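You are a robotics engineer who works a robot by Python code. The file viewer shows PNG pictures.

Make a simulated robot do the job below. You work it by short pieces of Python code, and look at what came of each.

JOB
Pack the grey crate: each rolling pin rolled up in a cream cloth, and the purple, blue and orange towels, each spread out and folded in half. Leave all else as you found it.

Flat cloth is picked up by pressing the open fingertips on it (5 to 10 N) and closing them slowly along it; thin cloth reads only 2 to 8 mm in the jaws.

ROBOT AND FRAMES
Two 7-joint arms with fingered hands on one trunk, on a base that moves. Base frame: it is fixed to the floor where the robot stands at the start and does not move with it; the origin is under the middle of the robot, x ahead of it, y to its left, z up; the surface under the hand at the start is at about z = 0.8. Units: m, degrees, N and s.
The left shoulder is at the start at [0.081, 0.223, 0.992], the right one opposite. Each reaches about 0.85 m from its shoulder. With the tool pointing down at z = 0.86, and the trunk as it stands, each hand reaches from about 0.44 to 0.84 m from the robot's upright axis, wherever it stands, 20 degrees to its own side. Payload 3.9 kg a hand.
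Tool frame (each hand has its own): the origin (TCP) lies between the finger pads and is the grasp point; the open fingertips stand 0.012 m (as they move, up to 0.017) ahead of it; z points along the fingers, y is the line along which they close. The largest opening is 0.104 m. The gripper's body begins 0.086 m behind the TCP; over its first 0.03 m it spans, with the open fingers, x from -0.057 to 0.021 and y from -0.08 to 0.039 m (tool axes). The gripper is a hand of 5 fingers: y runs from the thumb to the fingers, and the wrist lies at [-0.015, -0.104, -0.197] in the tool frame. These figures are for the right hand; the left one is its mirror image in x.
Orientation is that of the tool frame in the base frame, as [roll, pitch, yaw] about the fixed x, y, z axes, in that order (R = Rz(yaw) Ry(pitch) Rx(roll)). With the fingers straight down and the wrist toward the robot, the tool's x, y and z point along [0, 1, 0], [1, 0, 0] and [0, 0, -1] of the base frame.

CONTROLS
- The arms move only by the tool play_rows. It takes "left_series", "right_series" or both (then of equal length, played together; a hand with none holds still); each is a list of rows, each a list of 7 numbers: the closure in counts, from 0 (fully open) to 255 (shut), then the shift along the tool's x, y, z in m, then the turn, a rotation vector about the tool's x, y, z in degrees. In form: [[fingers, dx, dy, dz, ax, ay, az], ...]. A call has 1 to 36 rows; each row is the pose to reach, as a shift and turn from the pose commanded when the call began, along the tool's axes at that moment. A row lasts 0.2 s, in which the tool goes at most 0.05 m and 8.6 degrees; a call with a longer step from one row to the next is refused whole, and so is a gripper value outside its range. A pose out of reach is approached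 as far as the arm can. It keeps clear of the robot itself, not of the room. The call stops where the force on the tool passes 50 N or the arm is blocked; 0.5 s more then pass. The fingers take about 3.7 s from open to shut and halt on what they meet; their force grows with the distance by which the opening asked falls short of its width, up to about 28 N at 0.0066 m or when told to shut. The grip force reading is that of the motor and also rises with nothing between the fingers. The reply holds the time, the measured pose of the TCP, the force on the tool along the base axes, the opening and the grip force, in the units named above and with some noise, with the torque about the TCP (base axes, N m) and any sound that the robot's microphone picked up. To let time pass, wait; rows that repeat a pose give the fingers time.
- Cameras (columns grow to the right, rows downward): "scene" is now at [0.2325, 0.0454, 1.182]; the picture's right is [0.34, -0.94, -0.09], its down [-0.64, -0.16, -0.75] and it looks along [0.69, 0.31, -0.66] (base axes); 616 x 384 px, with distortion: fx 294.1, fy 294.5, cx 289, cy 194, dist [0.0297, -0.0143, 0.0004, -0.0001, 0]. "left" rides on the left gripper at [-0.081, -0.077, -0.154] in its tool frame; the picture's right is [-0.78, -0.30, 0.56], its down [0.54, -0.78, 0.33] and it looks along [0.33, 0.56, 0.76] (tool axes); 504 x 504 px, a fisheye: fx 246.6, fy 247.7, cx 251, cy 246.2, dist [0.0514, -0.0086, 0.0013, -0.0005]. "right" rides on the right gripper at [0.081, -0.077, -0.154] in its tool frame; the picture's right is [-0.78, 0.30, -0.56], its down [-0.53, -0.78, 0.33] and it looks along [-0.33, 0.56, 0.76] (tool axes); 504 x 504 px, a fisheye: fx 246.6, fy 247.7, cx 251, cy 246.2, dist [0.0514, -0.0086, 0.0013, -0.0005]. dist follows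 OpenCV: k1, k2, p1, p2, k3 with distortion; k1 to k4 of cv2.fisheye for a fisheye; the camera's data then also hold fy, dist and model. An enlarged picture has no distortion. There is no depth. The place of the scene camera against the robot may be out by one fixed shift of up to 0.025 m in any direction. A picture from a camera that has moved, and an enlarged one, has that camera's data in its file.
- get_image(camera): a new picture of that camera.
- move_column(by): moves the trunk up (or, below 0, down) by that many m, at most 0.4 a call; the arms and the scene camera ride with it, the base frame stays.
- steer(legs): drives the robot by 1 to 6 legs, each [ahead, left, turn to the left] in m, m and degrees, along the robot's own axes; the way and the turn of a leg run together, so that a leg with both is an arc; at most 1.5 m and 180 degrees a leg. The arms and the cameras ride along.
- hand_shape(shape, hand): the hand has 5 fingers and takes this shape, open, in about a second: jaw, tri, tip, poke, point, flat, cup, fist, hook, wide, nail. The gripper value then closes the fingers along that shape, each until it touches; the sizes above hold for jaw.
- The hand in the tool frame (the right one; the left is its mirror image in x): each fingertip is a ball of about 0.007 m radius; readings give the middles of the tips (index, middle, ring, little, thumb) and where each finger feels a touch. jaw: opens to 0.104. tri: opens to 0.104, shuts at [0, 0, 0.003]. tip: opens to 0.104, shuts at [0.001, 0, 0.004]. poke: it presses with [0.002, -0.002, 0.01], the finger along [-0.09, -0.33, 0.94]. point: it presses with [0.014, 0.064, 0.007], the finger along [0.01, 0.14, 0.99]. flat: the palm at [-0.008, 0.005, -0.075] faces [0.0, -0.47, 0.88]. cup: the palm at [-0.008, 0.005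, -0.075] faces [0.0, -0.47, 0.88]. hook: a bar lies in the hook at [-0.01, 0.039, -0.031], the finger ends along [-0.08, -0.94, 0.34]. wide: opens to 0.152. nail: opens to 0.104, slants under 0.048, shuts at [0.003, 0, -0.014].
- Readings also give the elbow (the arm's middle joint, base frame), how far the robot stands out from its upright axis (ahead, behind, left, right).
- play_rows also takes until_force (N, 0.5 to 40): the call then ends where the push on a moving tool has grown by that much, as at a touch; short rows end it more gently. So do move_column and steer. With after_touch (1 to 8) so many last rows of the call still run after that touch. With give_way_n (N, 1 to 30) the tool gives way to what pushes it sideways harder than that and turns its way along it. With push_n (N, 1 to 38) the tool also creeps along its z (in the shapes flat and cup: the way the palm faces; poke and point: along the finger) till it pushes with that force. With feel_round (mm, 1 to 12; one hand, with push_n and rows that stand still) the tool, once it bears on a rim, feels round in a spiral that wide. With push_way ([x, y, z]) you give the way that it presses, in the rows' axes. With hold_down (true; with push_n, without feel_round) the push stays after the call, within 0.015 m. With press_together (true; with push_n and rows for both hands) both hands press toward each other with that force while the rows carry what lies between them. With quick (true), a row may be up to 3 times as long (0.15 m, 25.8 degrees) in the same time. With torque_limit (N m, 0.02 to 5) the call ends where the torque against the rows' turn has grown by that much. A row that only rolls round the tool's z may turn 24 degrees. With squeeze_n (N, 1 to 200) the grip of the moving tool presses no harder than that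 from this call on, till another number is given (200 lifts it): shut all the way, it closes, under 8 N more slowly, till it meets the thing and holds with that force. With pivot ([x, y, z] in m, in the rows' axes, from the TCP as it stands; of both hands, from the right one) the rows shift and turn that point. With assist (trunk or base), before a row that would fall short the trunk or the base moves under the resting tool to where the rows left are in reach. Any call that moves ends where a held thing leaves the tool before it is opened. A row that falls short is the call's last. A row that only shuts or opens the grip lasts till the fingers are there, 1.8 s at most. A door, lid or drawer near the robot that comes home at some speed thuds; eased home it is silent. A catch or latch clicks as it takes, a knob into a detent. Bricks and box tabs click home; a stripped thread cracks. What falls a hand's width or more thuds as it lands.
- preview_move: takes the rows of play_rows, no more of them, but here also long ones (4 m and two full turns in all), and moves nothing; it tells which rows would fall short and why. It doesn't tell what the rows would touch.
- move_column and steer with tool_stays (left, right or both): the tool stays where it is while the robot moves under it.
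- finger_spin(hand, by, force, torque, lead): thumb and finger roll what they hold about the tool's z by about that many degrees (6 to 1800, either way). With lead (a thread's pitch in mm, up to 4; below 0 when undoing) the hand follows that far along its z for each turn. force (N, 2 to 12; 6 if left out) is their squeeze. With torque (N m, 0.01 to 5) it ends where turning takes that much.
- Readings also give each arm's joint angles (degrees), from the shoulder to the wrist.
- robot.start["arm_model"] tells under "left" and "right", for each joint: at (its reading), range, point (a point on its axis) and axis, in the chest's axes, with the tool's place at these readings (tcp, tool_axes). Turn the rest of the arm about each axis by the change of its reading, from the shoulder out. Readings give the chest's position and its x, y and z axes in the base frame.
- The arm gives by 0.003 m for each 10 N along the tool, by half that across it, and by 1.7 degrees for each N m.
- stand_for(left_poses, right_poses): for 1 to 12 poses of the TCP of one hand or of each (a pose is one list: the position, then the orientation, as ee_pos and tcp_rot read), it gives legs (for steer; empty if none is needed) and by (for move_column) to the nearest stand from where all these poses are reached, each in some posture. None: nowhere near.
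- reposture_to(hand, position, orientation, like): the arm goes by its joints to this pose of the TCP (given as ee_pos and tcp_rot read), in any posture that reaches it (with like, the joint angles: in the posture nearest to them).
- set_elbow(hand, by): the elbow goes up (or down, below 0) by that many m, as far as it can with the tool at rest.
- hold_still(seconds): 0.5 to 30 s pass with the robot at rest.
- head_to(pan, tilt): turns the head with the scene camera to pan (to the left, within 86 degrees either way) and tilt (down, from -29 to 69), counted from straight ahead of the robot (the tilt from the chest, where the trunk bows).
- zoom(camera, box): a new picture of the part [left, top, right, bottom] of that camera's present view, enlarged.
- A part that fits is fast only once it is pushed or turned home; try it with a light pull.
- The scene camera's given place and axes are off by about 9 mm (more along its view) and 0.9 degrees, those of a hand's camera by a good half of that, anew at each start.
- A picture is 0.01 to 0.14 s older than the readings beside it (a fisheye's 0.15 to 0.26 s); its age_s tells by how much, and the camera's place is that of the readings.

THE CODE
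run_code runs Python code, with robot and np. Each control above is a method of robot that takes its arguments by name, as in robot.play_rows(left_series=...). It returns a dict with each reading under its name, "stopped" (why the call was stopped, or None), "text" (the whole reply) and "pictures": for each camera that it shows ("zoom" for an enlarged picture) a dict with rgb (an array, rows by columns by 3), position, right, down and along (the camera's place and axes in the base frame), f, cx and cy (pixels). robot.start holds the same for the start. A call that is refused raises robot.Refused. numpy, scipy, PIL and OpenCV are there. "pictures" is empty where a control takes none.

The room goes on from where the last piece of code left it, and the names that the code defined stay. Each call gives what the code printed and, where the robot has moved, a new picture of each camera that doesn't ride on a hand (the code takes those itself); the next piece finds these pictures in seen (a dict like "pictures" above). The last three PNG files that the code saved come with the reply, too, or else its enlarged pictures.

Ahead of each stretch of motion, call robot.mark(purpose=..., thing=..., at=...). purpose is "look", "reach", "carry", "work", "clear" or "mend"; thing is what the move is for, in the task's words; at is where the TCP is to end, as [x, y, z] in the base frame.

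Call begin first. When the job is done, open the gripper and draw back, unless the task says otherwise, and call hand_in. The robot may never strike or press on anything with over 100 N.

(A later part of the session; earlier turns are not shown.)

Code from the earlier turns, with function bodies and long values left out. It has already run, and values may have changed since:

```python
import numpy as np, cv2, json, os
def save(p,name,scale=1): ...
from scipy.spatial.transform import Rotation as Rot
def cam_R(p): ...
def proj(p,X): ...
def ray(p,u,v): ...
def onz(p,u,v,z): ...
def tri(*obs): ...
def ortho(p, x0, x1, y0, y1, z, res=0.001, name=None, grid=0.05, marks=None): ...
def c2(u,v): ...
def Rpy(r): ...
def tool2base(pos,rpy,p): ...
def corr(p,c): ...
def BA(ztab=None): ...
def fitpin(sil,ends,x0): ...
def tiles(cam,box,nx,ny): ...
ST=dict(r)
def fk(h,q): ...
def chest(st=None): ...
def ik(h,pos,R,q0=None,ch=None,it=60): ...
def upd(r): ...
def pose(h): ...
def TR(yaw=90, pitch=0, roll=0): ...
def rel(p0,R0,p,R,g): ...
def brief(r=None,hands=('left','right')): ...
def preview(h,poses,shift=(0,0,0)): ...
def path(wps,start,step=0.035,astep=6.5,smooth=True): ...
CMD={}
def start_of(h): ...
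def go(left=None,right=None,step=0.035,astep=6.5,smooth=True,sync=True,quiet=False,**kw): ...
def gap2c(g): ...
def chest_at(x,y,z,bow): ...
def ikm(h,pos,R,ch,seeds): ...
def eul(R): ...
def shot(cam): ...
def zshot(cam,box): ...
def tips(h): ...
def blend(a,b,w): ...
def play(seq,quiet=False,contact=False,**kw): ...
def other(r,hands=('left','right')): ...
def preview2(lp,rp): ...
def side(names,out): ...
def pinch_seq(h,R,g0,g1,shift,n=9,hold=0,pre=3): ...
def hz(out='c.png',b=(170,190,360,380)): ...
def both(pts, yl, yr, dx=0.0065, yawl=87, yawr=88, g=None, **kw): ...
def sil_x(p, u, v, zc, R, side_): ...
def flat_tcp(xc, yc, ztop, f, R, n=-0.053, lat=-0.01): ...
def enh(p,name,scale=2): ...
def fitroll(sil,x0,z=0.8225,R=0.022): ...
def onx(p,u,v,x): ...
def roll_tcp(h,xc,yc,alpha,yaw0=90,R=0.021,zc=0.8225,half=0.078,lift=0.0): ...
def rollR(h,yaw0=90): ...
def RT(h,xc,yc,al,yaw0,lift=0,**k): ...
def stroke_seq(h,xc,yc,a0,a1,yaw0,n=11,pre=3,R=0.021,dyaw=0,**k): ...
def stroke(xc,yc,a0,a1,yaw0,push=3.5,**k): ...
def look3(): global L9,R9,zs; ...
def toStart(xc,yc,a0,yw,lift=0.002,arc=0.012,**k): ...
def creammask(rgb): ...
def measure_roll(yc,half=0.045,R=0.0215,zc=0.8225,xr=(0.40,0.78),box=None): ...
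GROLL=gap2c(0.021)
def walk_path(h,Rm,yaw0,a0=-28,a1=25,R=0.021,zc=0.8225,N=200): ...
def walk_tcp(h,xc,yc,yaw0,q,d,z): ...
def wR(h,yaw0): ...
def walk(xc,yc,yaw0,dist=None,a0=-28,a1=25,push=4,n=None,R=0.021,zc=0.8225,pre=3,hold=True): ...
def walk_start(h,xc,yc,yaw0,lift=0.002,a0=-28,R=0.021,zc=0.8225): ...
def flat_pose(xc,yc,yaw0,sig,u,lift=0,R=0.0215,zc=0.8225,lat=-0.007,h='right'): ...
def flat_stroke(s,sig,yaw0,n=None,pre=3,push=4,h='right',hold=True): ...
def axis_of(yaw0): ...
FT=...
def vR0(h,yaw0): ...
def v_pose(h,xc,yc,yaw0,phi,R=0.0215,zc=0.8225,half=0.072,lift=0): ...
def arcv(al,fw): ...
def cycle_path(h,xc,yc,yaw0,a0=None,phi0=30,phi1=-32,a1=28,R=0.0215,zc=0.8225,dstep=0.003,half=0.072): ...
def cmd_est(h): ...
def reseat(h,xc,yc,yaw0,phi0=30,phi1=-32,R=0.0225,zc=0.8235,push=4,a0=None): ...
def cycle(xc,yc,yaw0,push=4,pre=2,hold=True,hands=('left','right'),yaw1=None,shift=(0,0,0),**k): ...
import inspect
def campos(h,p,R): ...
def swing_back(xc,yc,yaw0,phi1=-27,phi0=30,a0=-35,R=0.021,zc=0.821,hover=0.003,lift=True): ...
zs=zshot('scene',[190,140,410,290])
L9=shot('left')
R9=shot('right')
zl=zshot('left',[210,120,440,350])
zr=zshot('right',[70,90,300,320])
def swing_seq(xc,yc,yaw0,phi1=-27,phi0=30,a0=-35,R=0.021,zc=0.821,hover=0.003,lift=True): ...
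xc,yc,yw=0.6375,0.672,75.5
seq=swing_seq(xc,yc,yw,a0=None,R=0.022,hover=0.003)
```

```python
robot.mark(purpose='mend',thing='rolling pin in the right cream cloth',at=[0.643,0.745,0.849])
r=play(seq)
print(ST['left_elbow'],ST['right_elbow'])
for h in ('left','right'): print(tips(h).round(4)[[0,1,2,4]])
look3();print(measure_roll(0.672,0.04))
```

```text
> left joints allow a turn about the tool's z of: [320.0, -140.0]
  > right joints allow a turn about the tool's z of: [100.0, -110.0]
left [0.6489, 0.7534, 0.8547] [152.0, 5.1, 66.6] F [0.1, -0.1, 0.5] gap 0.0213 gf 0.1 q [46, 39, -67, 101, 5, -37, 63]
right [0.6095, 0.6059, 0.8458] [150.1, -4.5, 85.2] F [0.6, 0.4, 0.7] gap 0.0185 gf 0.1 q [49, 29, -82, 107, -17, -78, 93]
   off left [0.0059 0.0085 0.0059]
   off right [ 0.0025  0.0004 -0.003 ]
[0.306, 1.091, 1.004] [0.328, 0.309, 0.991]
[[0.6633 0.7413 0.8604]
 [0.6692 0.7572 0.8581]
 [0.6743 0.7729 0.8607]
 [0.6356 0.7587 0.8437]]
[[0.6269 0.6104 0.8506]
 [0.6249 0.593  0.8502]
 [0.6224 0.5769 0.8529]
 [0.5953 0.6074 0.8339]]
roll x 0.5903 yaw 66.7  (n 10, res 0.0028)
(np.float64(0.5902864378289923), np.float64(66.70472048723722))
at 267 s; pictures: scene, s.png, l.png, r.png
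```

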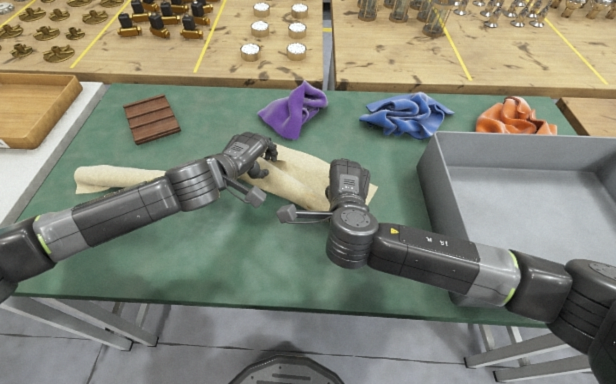

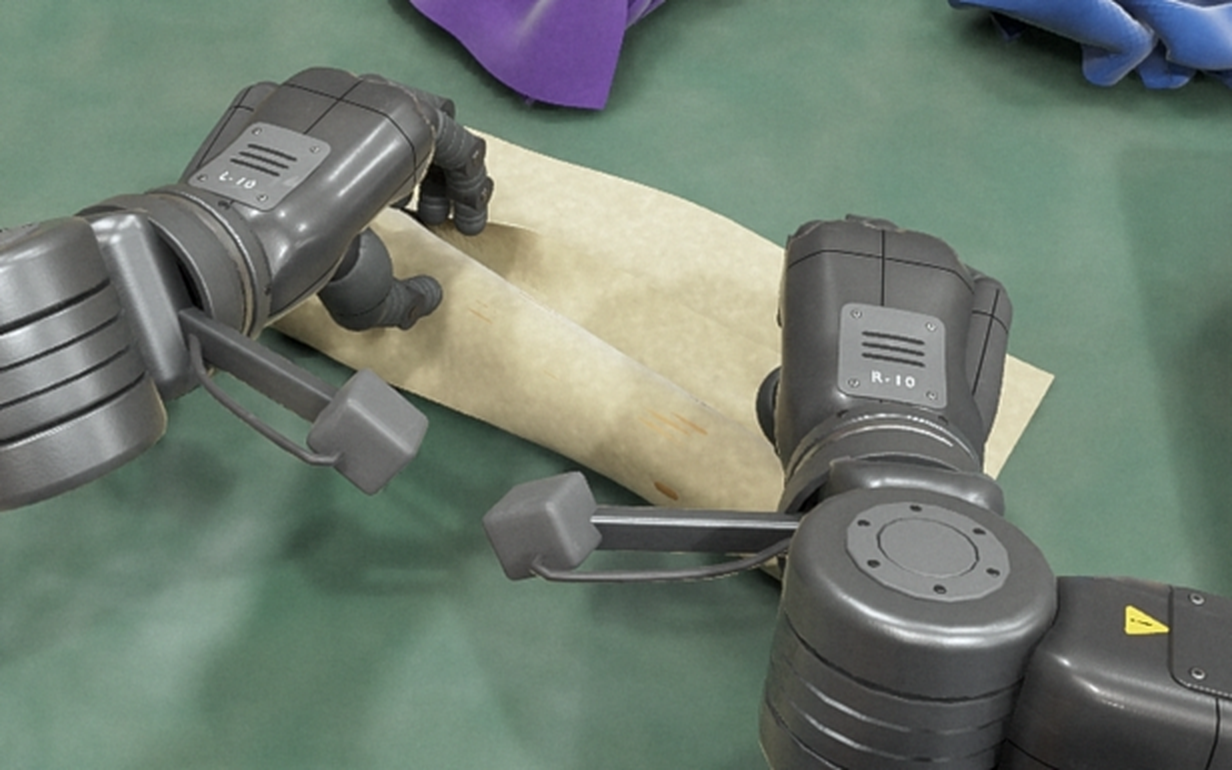

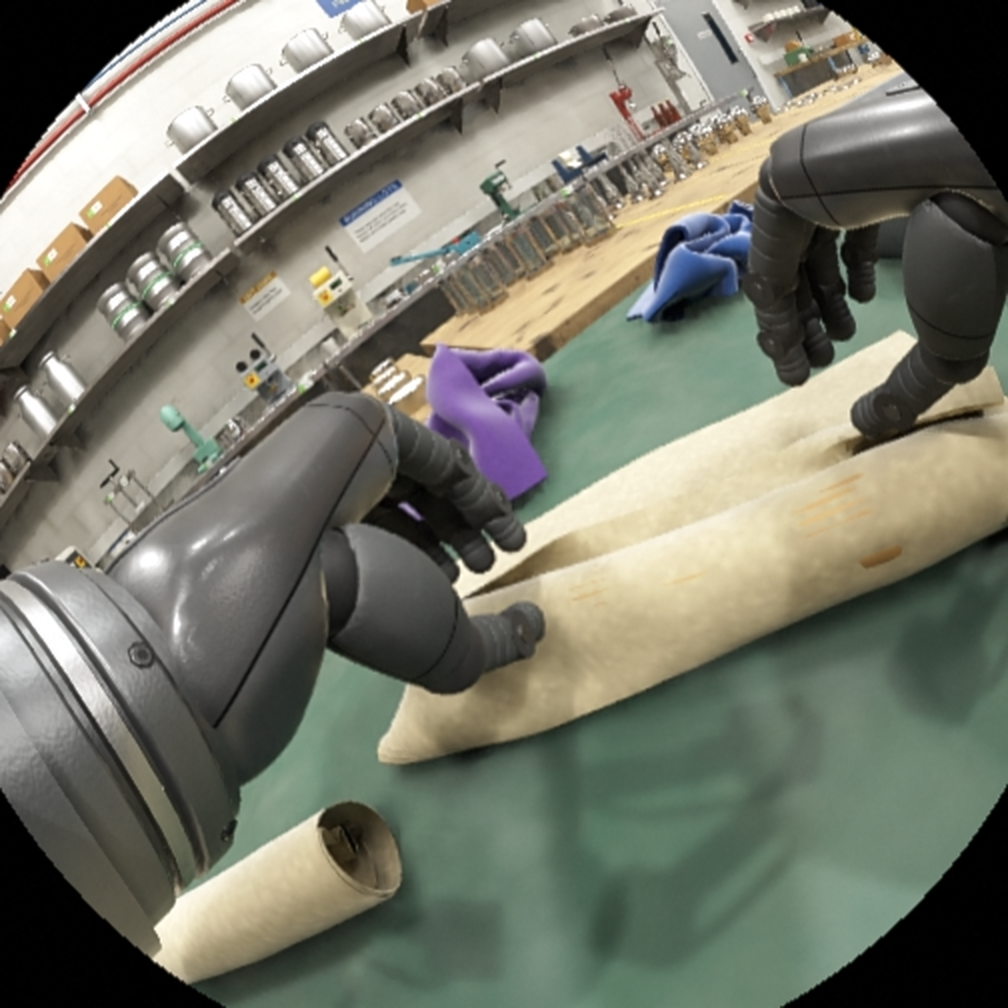

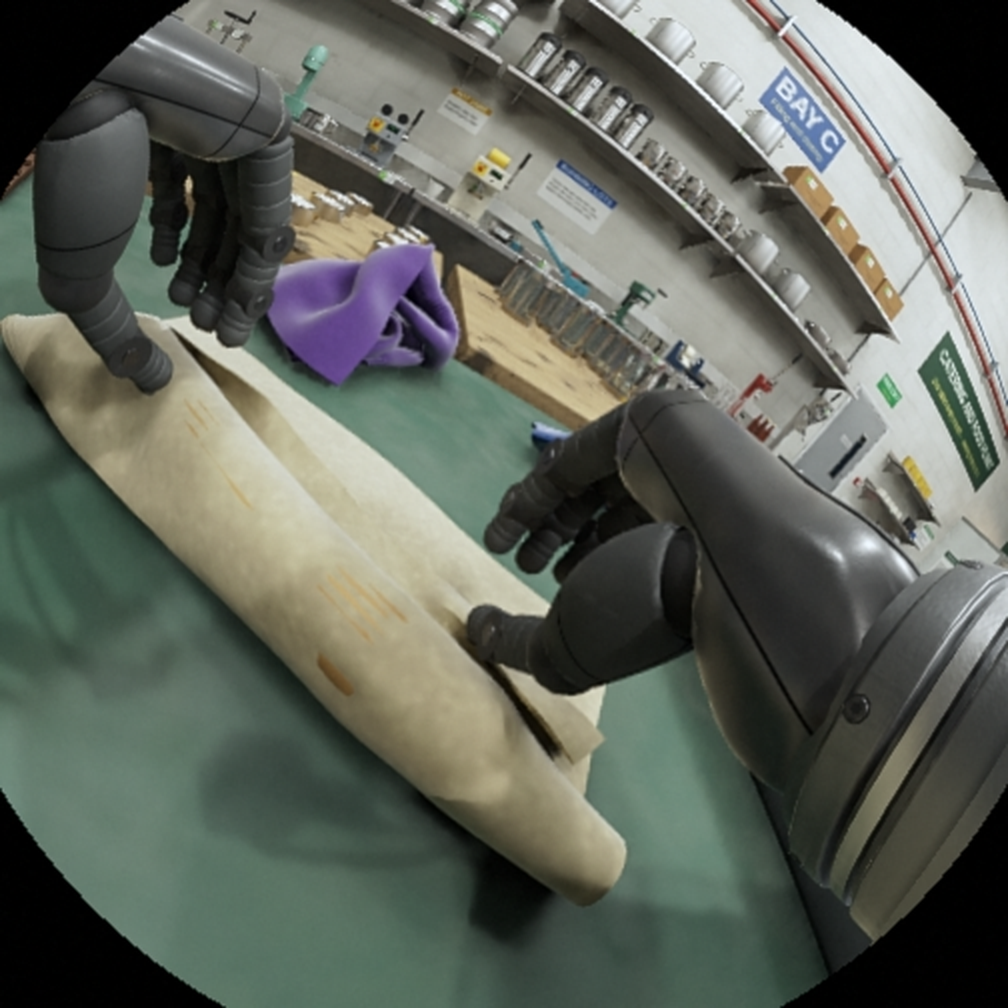

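```python
for (u,v) in [(430,228),(520,290),(640,365),(700,400)]: print('far',sil_x(zs,*c2(u,v),0.821,0.0215,-1))
for (u,v) in [(300,345),(400,388),(480,418),(560,452),(630,492)]: print('near',sil_x(zs,*c2(u,v),0.821,0.0215,1))
for (u,v) in [(470,128),(600,172),(700,200),(780,243),(1053,376)]: print('tail',np.round(onz(zs,*c2(u,v),0.801),4))
print('left end',onz(L9,*c2(383,752),0.812).round(4),onz(R9,*c2(5,325),0.812).round(4))
print('right end',onz(R9,*c2(612,872),0.818).round(4))
for (u,v) in [(540,232),(600,262),(680,300)]: print('hem',np.round(onz(zs,*c2(u,v),0.806),4))
print('hem R',onz(R9,*c2(600,741),0.812).round(4))
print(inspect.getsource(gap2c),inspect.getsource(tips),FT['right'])
```

```text
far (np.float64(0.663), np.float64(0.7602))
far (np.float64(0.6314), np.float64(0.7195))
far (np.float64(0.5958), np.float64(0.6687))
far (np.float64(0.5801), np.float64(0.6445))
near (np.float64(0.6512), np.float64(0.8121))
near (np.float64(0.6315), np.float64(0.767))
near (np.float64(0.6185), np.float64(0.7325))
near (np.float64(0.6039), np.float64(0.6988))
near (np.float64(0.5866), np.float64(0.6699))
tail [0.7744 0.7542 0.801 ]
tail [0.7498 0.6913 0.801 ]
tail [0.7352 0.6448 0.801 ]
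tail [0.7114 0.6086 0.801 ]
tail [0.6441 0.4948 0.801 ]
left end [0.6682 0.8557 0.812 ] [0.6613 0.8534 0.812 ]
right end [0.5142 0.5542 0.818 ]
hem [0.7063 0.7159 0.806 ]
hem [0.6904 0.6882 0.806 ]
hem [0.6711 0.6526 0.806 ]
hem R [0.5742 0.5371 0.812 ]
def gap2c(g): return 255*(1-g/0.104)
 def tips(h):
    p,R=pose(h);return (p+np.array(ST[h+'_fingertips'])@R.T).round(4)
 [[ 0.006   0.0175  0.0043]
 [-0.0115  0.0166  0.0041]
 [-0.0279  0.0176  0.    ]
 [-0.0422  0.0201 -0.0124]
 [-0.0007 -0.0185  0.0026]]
at 267 s; pictures: none, as the robot has not moved
```

```python
def gpose(h,c,yaw0,phi,hgt=0.011,half=0.072):
    ax,fw=axis_of(yaw0);Q=Rot.from_rotvec(-np.radians(phi)*ax).as_matrix()
    return np.array(c,float)+(1 if h=='left' else -1)*half*ax+Q@np.array([0,0,hgt]),Q@vR0(h,yaw0)
GO=gap2c(0.056);GC=gap2c(0.030)
c=np.array([0.606,0.695,0.821]);yw=61.5
robot.mark(purpose='mend',thing='rolling pin in the right cream cloth',at=[0.623,0.768,0.852])
W={}
for h in ('left','right'):
    CMD.pop(h,None);p,R=pose(h);ph,Rh=gpose(h,c,yw,32,hgt=0.040)
    if h=='left': W[h]=[(p+[-0.003,0.004,0.010],blend(R,Rh,0.3),gap2c(0.026),2),(ph+[0,0,0.006],Rh,gap2c(0.045),3),(ph,Rh,GO,3)]
    else: W[h]=[(p+[0,0,0.022],R,gap2c(0.024),2),(ph+[0.003,0,0.008],Rh,gap2c(0.045),3),(ph,Rh,GO,3)]
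seq={h:path(W[h],start_of(h)) for h in W}
print('camera gap',[round(float(np.linalg.norm(campos('left',*a[:2])-campos('right',*b[:2]))),3) for a,b in zip(seq['left'],seq['right'])])
print(preview2([gpose('left',c,yw,32),gpose('left',c,73,-35)],[gpose('right',c,yw,32),gpose('right',c,73,32)]))
r=play(seq)
for h in ('left','right'): print(tips(h).round(4)[[0,1,2,4]])
look3();print(measure_roll(0.69,0.035))
```

```text
camera gap [0.063, 0.071, 0.063, 0.054, 0.048, 0.048, 0.049, 0.049]
every row is in reach
left fingertips at the last pose, as now bent (base frame): [[0.642, 0.75, 0.818], [0.646, 0.766, 0.815], [0.654, 0.781, 0.815], [0.667, 0.794, 0.82], [0.617, 0.768, 0.838]]
right fingertips at the last pose, as now bent (base frame): [[0.596, 0.631, 0.836], [0.593, 0.614, 0.835], [0.59, 0.597, 0.838], [0.584, 0.582, 0.848], [0.565, 0.63, 0.818]]
  > left joints allow a turn about the tool's z of: [290.0, -140.0]
  > right joints allow a turn about the tool's z of: [50.0, -130.0]
left [0.6214, 0.7685, 0.8552] [148.0, 4.6, 51.5] F [0.4, -0.1, 0.3] gap 0.0546 gf 0.1 q [48, 48, -73, 101, 12, -15, 56]
right [0.5523, 0.6416, 0.8551] [147.9, -4.6, 71.7] F [0.5, 0.5, 0.8] gap 0.054 gf 0.0 q [45, 17, -85, 108, -25, -104, 96]
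[[0.6428 0.7449 0.8701]
 [0.6531 0.7582 0.8697]
 [0.6633 0.7734 0.8715]
 [0.5972 0.7858 0.8339]]
[[0.5843 0.6361 0.8717]
 [0.5786 0.6207 0.8689]
 [0.5711 0.6041 0.8716]
 [0.5257 0.6521 0.8331]]
roll x 0.6076 yaw 98.9  (n 12, res 0.0247)
(np.float64(0.6076332702578664), np.float64(98.89344418336266))
at 270 s; pictures: scene, s.png, l.png, r.png
```

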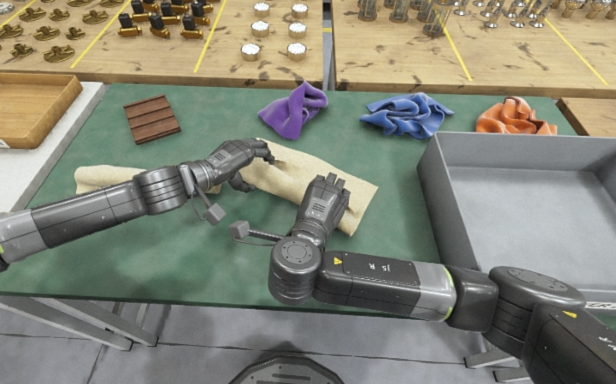

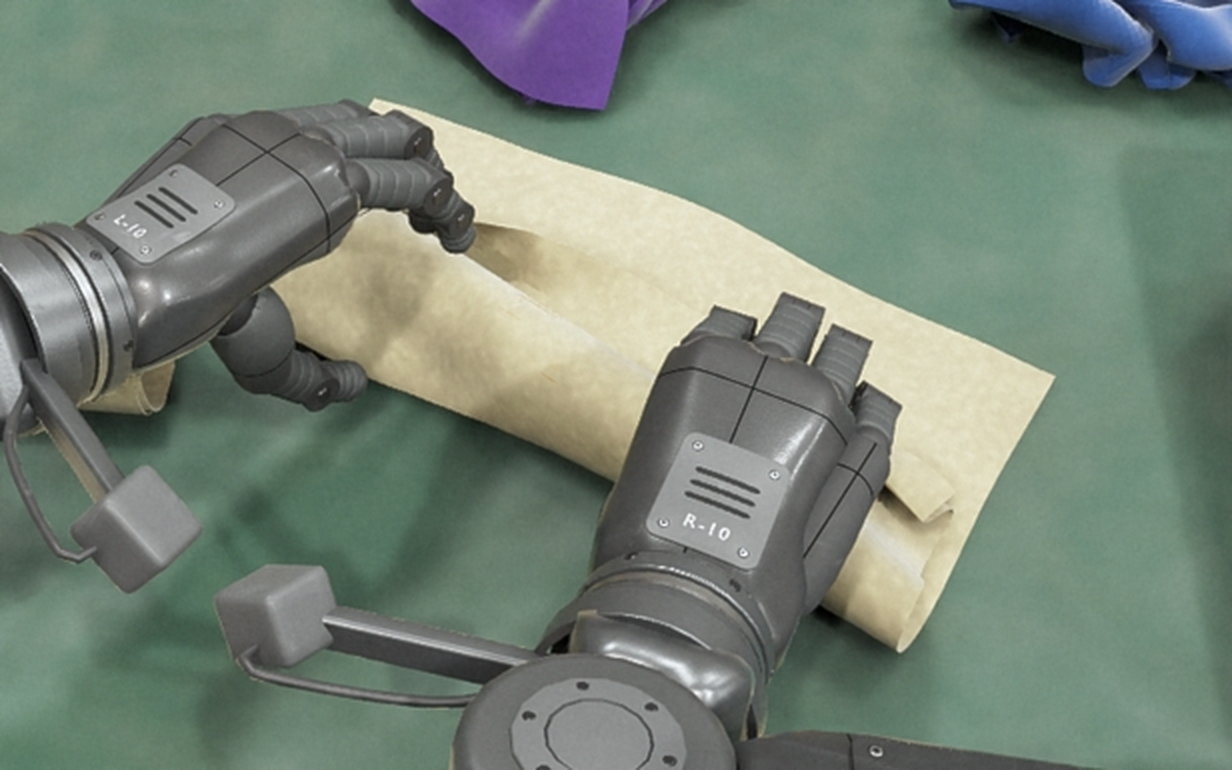

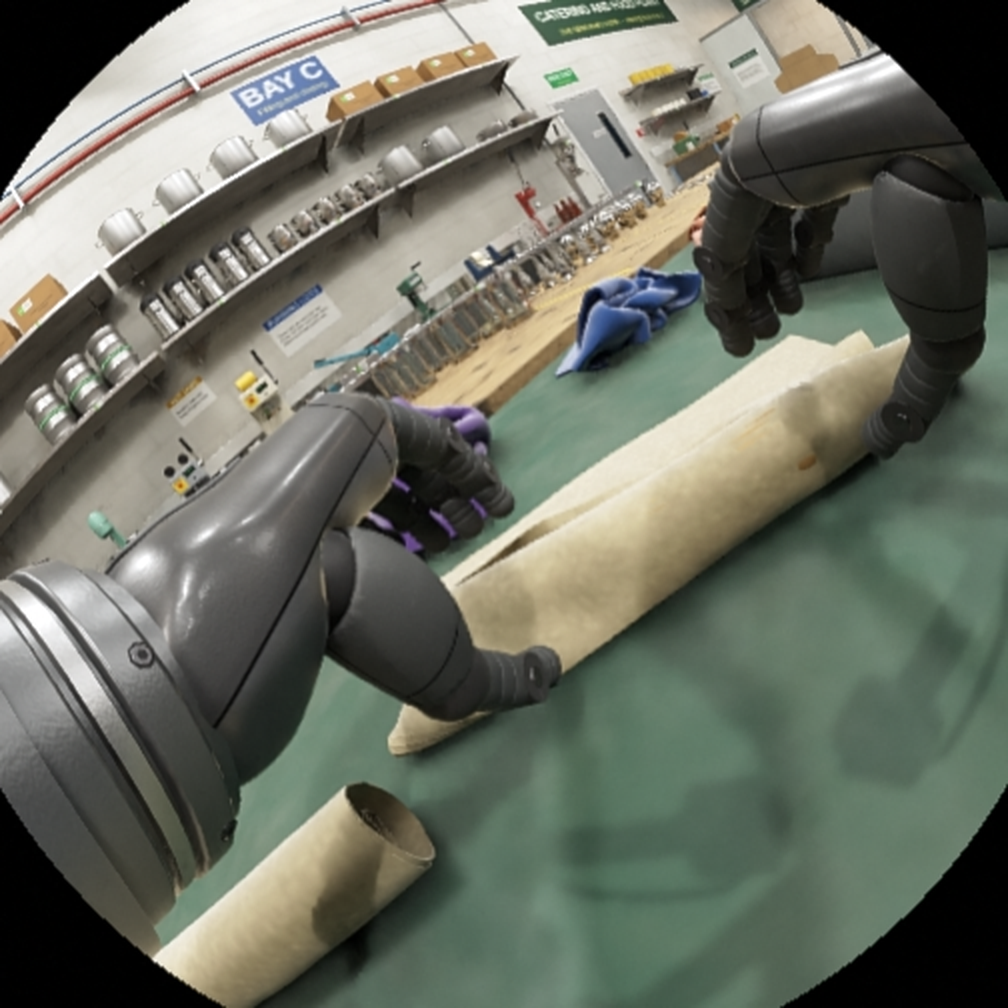

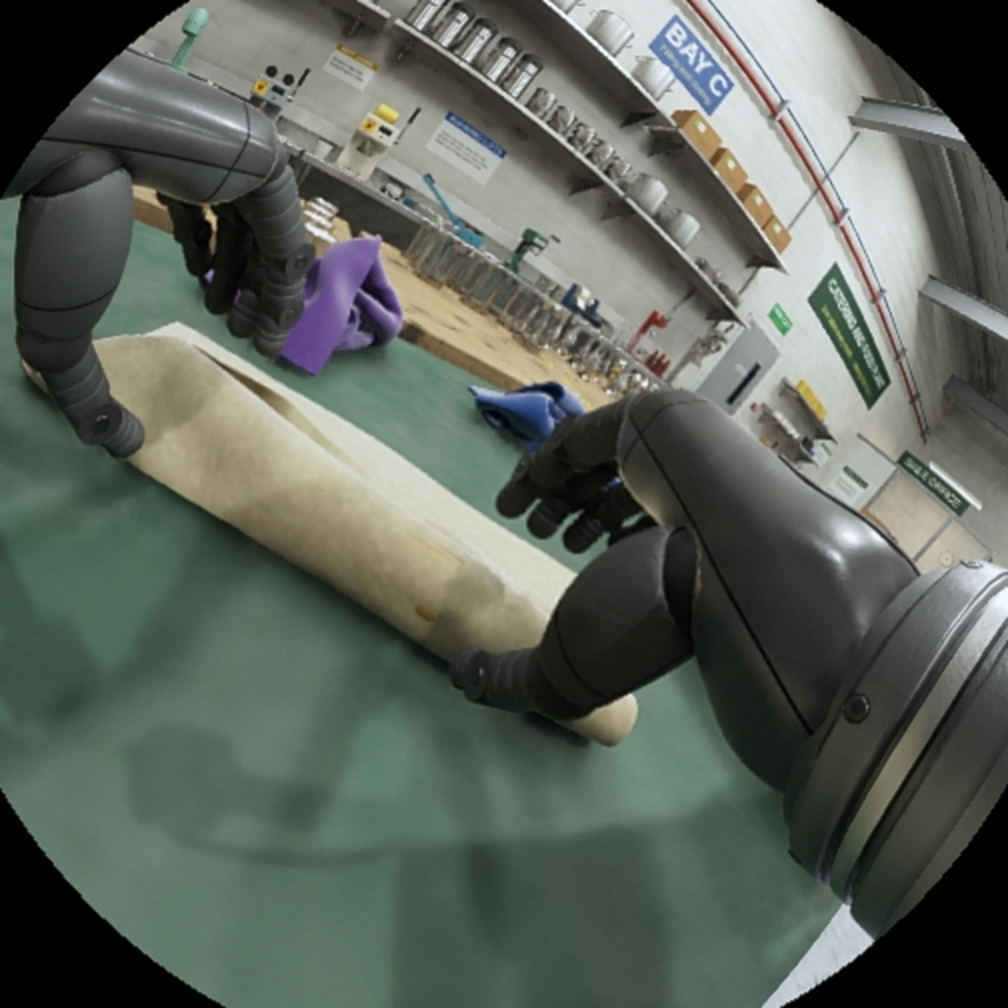

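```python
zl=zshot('left',[210,150,470,390]);zr=zshot('right',[70,140,330,380]);save(zl,'l.png',2);save(zr,'r.png',2)
fitroll([(zs,[(470,255),(560,315),(650,375)])],[0.606,0.695,60],z=0.821,R=0.0215)
fitroll([(L9,[(560,540),(700,452),(770,408)]),(R9,[(240,408),(340,483),(480,562)])],[0.606,0.695,60],z=0.821,R=0.0215)
fitroll([(L9,[(620,632),(740,540),(850,465)]),(R9,[(200,507),(320,582),(440,655)]),(zs,[(400,392),(500,430),(600,475)])],[0.606,0.695,60],z=0.821,R=0.0215)
```

```text
x 0.6091 at y 0.695 yaw 53.2 [-0. -0.  0.]
x 0.6011 at y 0.695 yaw 61.5 [ 0.0038  0.0021  0.0004 -0.0018 -0.0042 -0.    ]
x 0.6001 at y 0.695 yaw 64.8 [-0.0015 -0.0041  0.0003  0.0012  0.0008  0.003   0.0022 -0.0008 -0.0011]
at 270 s; pictures: l.png, r.png
```

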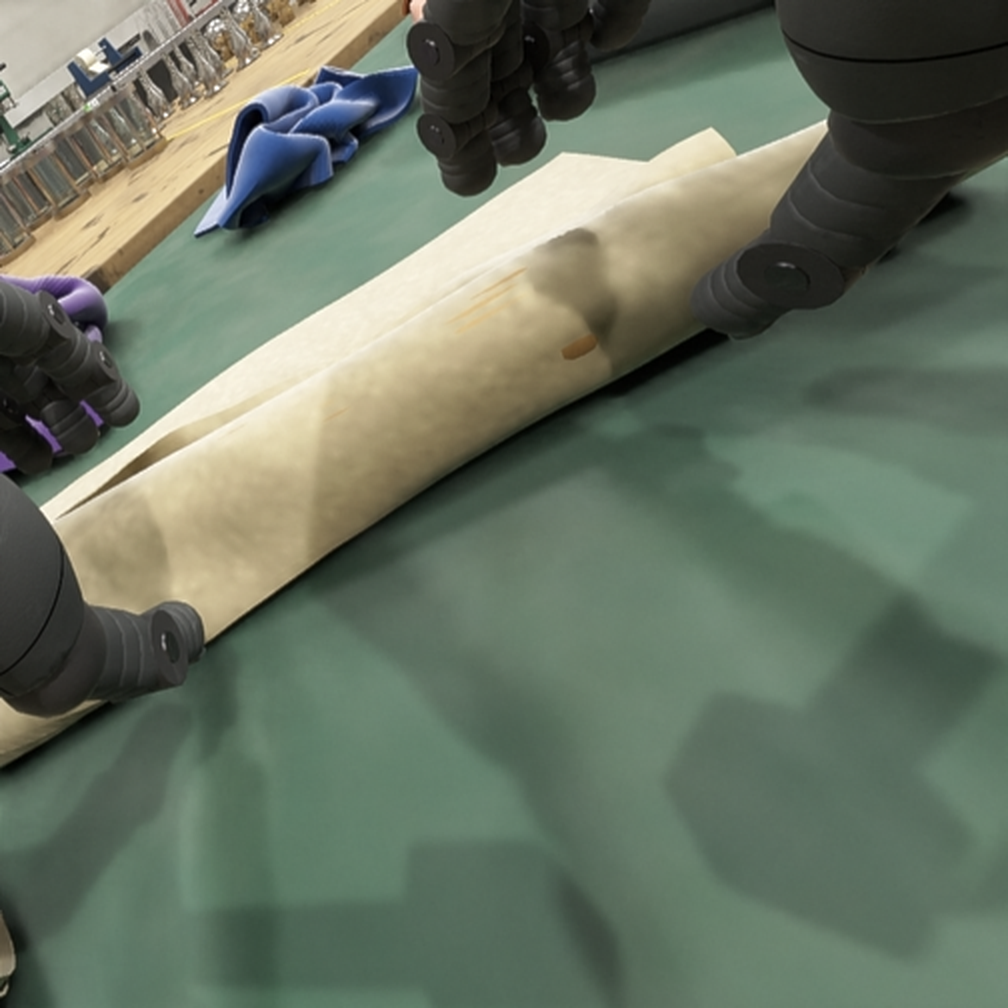

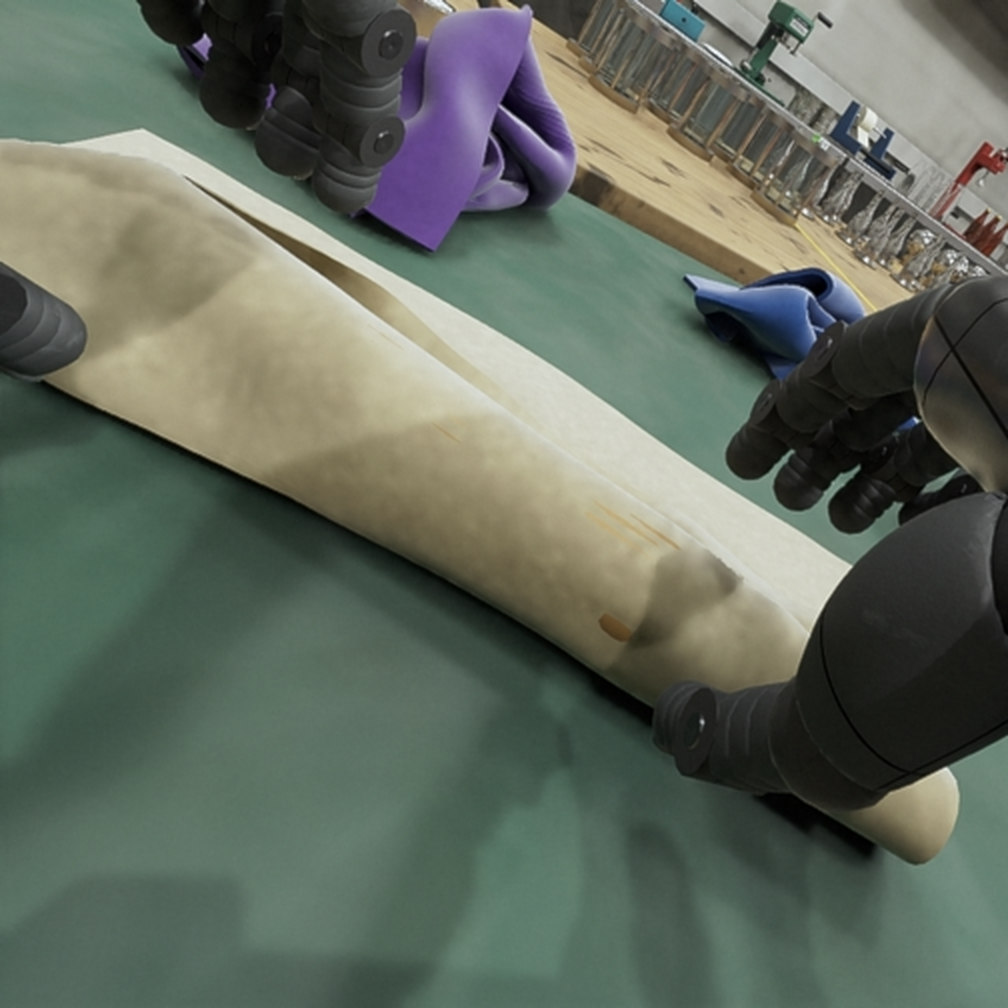

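```python
for a,b in [((578,348),(615,627)),((490,300),(630,525)),((335,413),(447,433))]:
    print(tri((zl,*c2(*a)),(zr,*c2(*b))))
fitroll([(zl,[(110,490),(240,413),(400,322),(520,255)]),(zr,[(220,205),(340,297),(480,400),(600,482)])],[0.606,0.695,56],z=0.821,R=0.0215)
print('pin left end approx',onz(zr,*c2(165,170),0.838).round(4))
```

```text
(array([0.5626, 0.6549, 0.8217]), [0.0013, 0.0013])
(array([0.578 , 0.6592, 0.8428]), [0.0011, 0.0011])
(array([0.6054, 0.7037, 0.8358]), [0.0015, 0.0015])
x 0.6106 at y 0.695 yaw 56.0 [ 0.002   0.0026  0.0023  0.0018 -0.0003 -0.0021 -0.0032 -0.0028]
pin left end approx [0.6825 0.7814 0.838 ]
at 270 s; pictures: none, as the robot has not moved
```

```python
c=np.array([0.610,0.695,0.821]);yw=58
robot.mark(purpose='work',thing='rolling pin in the right cream cloth',at=[0.645,0.758,0.831])
W={}
for h in ('left','right'):
    p1,R1=gpose(h,c,yw,29,hgt=0.028);p2,R2=gpose(h,c,yw,28,hgt=0.011)
    W[h]=[(p1,R1,gap2c(0.061),2),(p2,R2,gap2c(0.061),3)]
r=go(left=W['left'],right=W['right'],sync=False)
for h in ('left','right'): print(tips(h).round(4)[[0,1,2,4]])
r=play({h:[(start_of(h)[0],start_of(h)[1],GC)]*2 for h in ('left','right')},squeeze_n=10,contact=True)
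for h in ('left','right'): print(tips(h).round(4)[[0,1,2,4]])
look3()
```

```text
> left joints allow a turn about the tool's z of: [290.0, -190.0]
  > right joints allow a turn about the tool's z of: [50.0, -120.0]
left [0.6435, 0.7584, 0.8304] [151.6, 5.1, 48.4] F [0.4, 0.2, 0.5] gap 0.0594 gf 0.1 q [58, 44, -86, 91, 20, -9, 53]
right [0.567, 0.6363, 0.8309] [151.5, -5.0, 67.6] F [0.4, 0.6, 0.8] gap 0.0627 gf 0.1 q [43, 15, -82, 102, -22, -102, 98]
[[0.6664 0.7318 0.8443]
 [0.6774 0.7444 0.8431]
 [0.6887 0.7583 0.8462]
 [0.6183 0.7781 0.8088]]
[[0.6017 0.6268 0.8461]
 [0.5947 0.6114 0.8446]
 [0.5869 0.5964 0.8462]
 [0.5369 0.6511 0.8106]]
  > left_mean force: [0.11, 0.24, 1.71]
  > left_touch: [[-0.0063, 0.0199, 0.0064], -, -, -, [0.0001, -0.0183, 0.0068]]
  > right_mean force: [0.61, 0.37, 2.82]
  > left joints allow a turn about the tool's z of: [290.0, -190.0]
  > right joints allow a turn about the tool's z of: [50.0, -120.0]
left [0.6436, 0.758, 0.8325] [151.9, 5.0, 48.4] F [0.7, 0.7, 4.4] gap 0.0364 gf 4.7 q [60, 44, -87, 91, 21, -10, 53]
right [0.5672, 0.6371, 0.8338] [151.8, -5.3, 67.7] F [0.9, 0.2, 5.9] gap 0.0311 gf 6.5 q [43, 15, -81, 102, -22, -102, 97]
   off left [ 0.     -0.0005  0.002 ]
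   off right [0.0001 0.0007 0.0029]
[[0.6574 0.7377 0.8408]
 [0.6696 0.7501 0.8395]
 [0.678  0.7659 0.8399]
 [0.6266 0.7701 0.8185]]
[[0.5895 0.6335 0.8425]
 [0.5821 0.6175 0.8396]
 [0.5723 0.6043 0.8412]
 [0.5489 0.646  0.8192]]
at 273 s; pictures: scene, s.png, l.png, r.png
```

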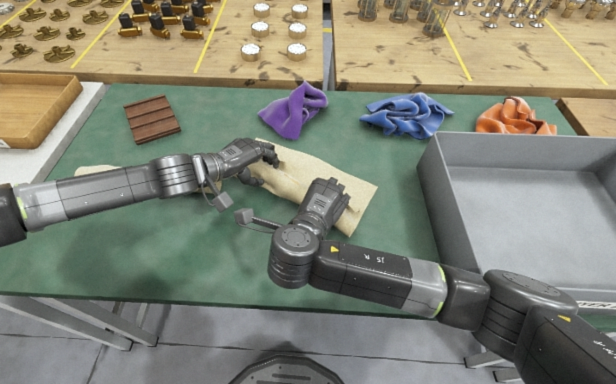

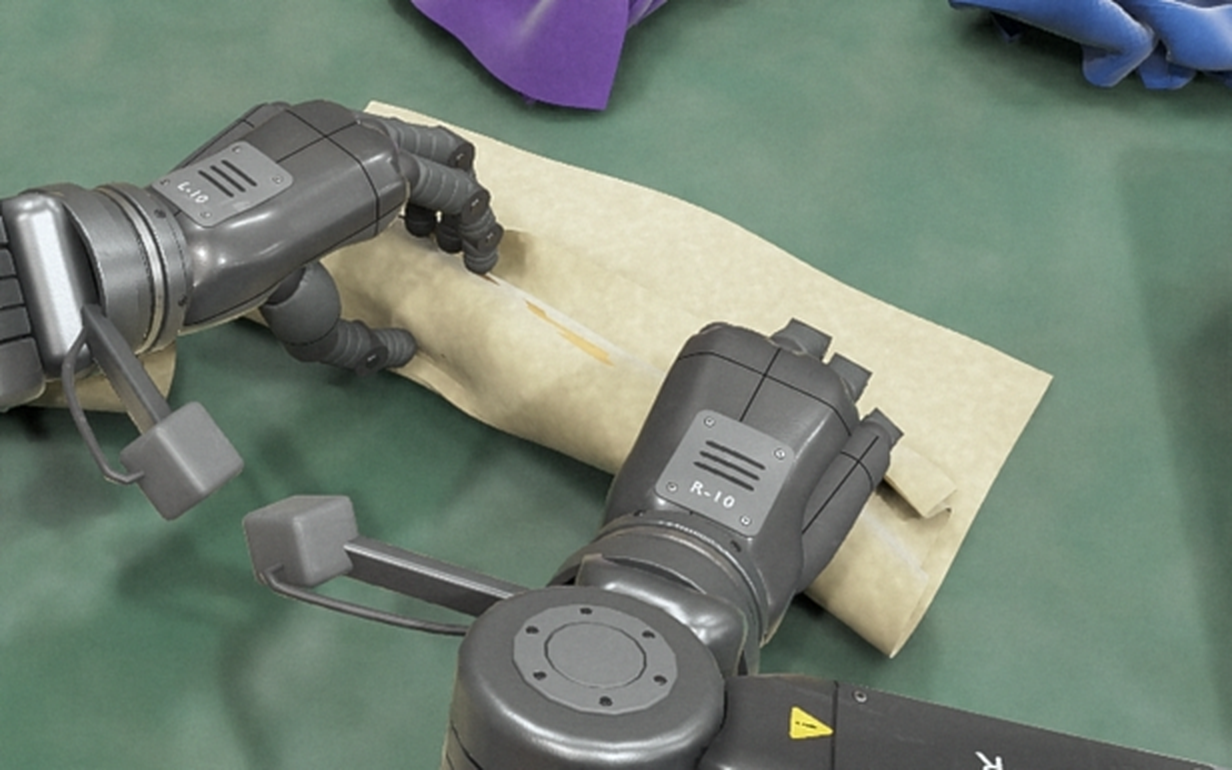

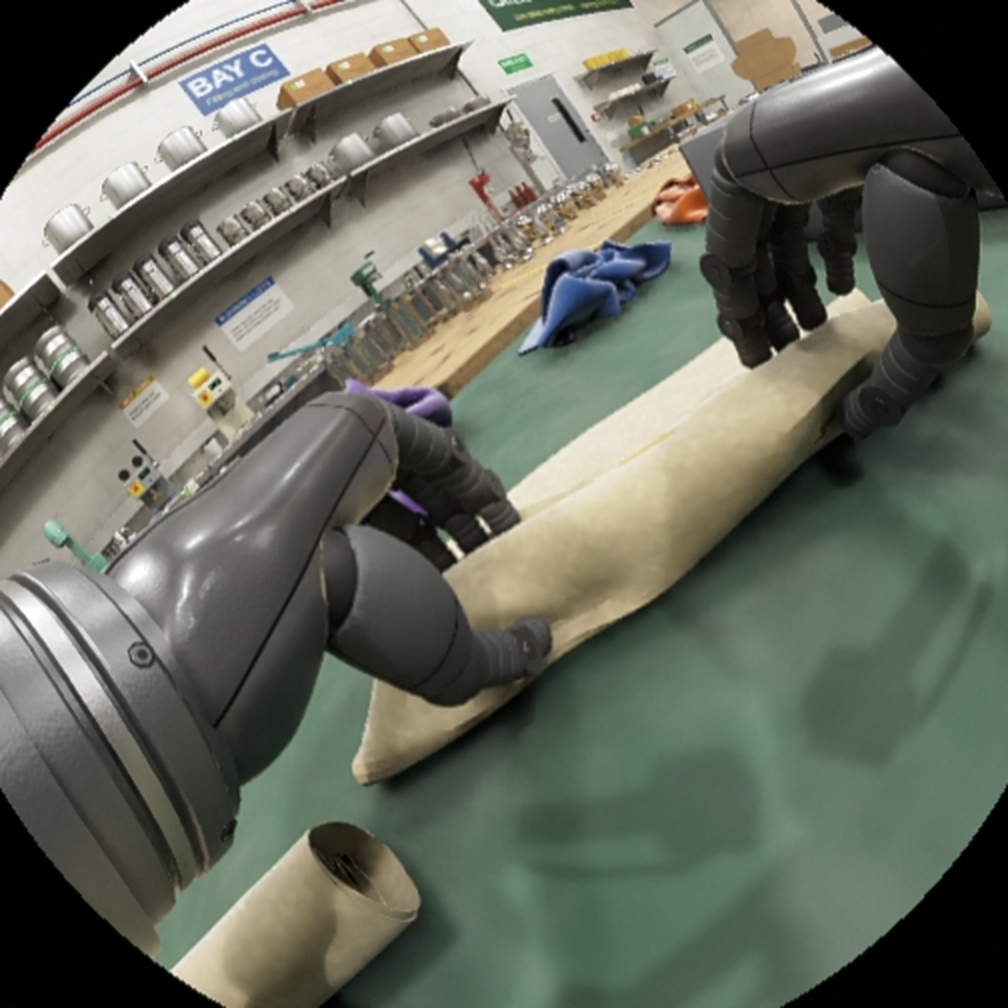

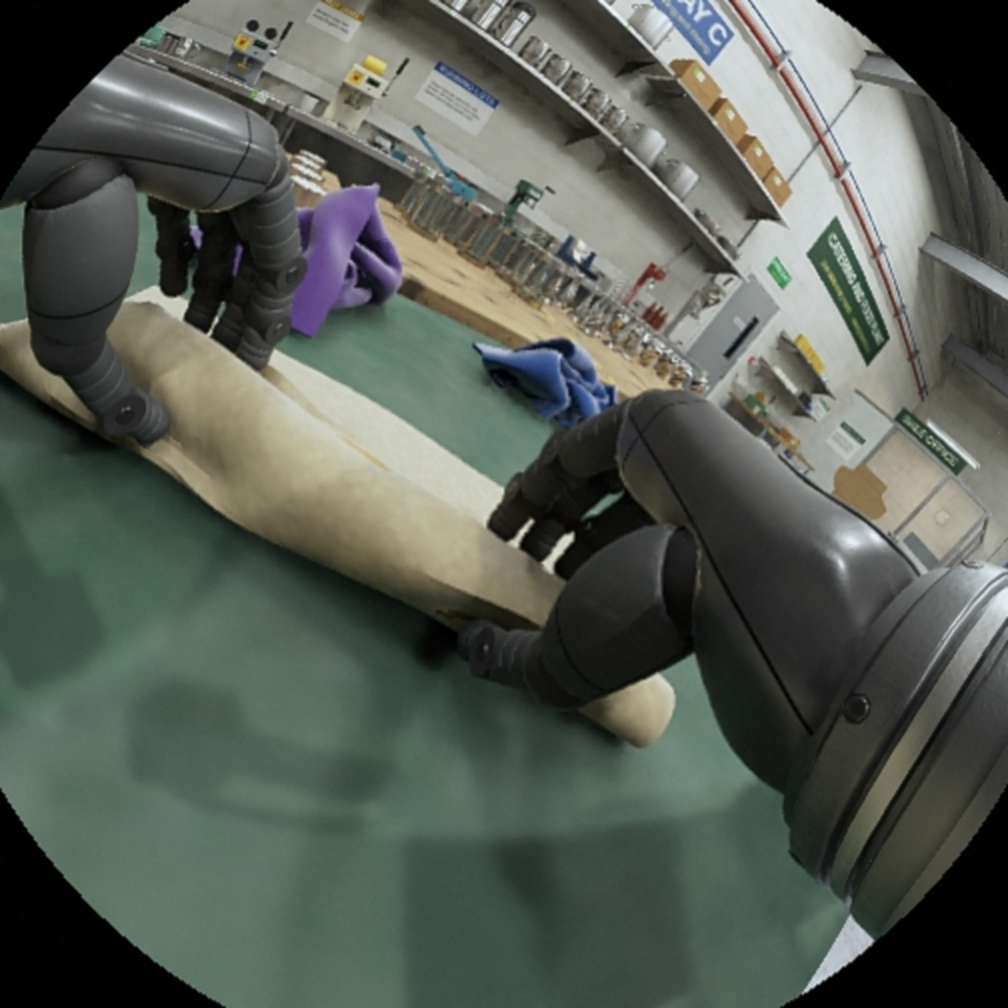

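```python
def turn_seq(h,c0,c1,y0,y1,p0,p1,n,g,hgt=0.011,bump=0.0,hgt1=None):
    s=[]
    for i in range(1,n+1):
        t=i/n;cc=np.array(c0)*(1-t)+np.array(c1)*t;hh=hgt if hgt1 is None else hgt+(hgt1-hgt)*t
        p,R=gpose(h,cc+[0,0,bump*np.sin(np.pi*t)],y0+(y1-y0)*t,p0+(p1-p0)*t,hh)
        s.append((p,R,g))
    return s
c1=np.array([0.598,0.686,0.8215]);y1=79
robot.mark(purpose='work',thing='rolling pin in the right cream cloth',at=[0.618,0.755,0.831])
seq={h:turn_seq(h,c,c1,yw,y1,28,-35,11,GC) for h in ('left','right')}
r=play(seq,contact=True)
for h in ('left','right'): print(tips(h).round(4)[[0,1,2,4]])
look3();print(measure_roll(0.686,0.04))
```

```text
> left_touch: [[-0.0059, 0.018, 0.0074], -, -, -, [0.0001, -0.0201, 0.0061]]
  > left joints allow a turn about the tool's z of: [50.0, -70.0]
  > right joints allow a turn about the tool's z of: [70.0, -90.0]
left [0.6177, 0.7543, 0.8313] [-144.3, 10.8, 79.3] F [1.2, 0.7, 1.8] gap 0.0361 gf 5.4 q [87, 17, -112, 59, 109, -61, 27]
right [0.5912, 0.6132, 0.8311] [-144.3, -10.9, 78.5] F [-0.1, -0.5, 1.0] gap 0.028 gf 1.0 q [55, 18, -54, 74, 56, -90, 53]
[[0.6326 0.7419 0.8152]
 [0.6368 0.7583 0.8135]
 [0.6399 0.7757 0.8136]
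 [0.5951 0.76   0.8439]]
[[0.6077 0.6197 0.8165]
 [0.6045 0.6032 0.8133]
 [0.6005 0.5852 0.8148]
 [0.5673 0.6168 0.8435]]
roll x 0.5932 yaw 83.3  (n 13, res 0.0017)
(np.float64(0.5931733865871105), np.float64(83.31934898333718))
at 276 s; pictures: scene, s.png, l.png, r.png
```

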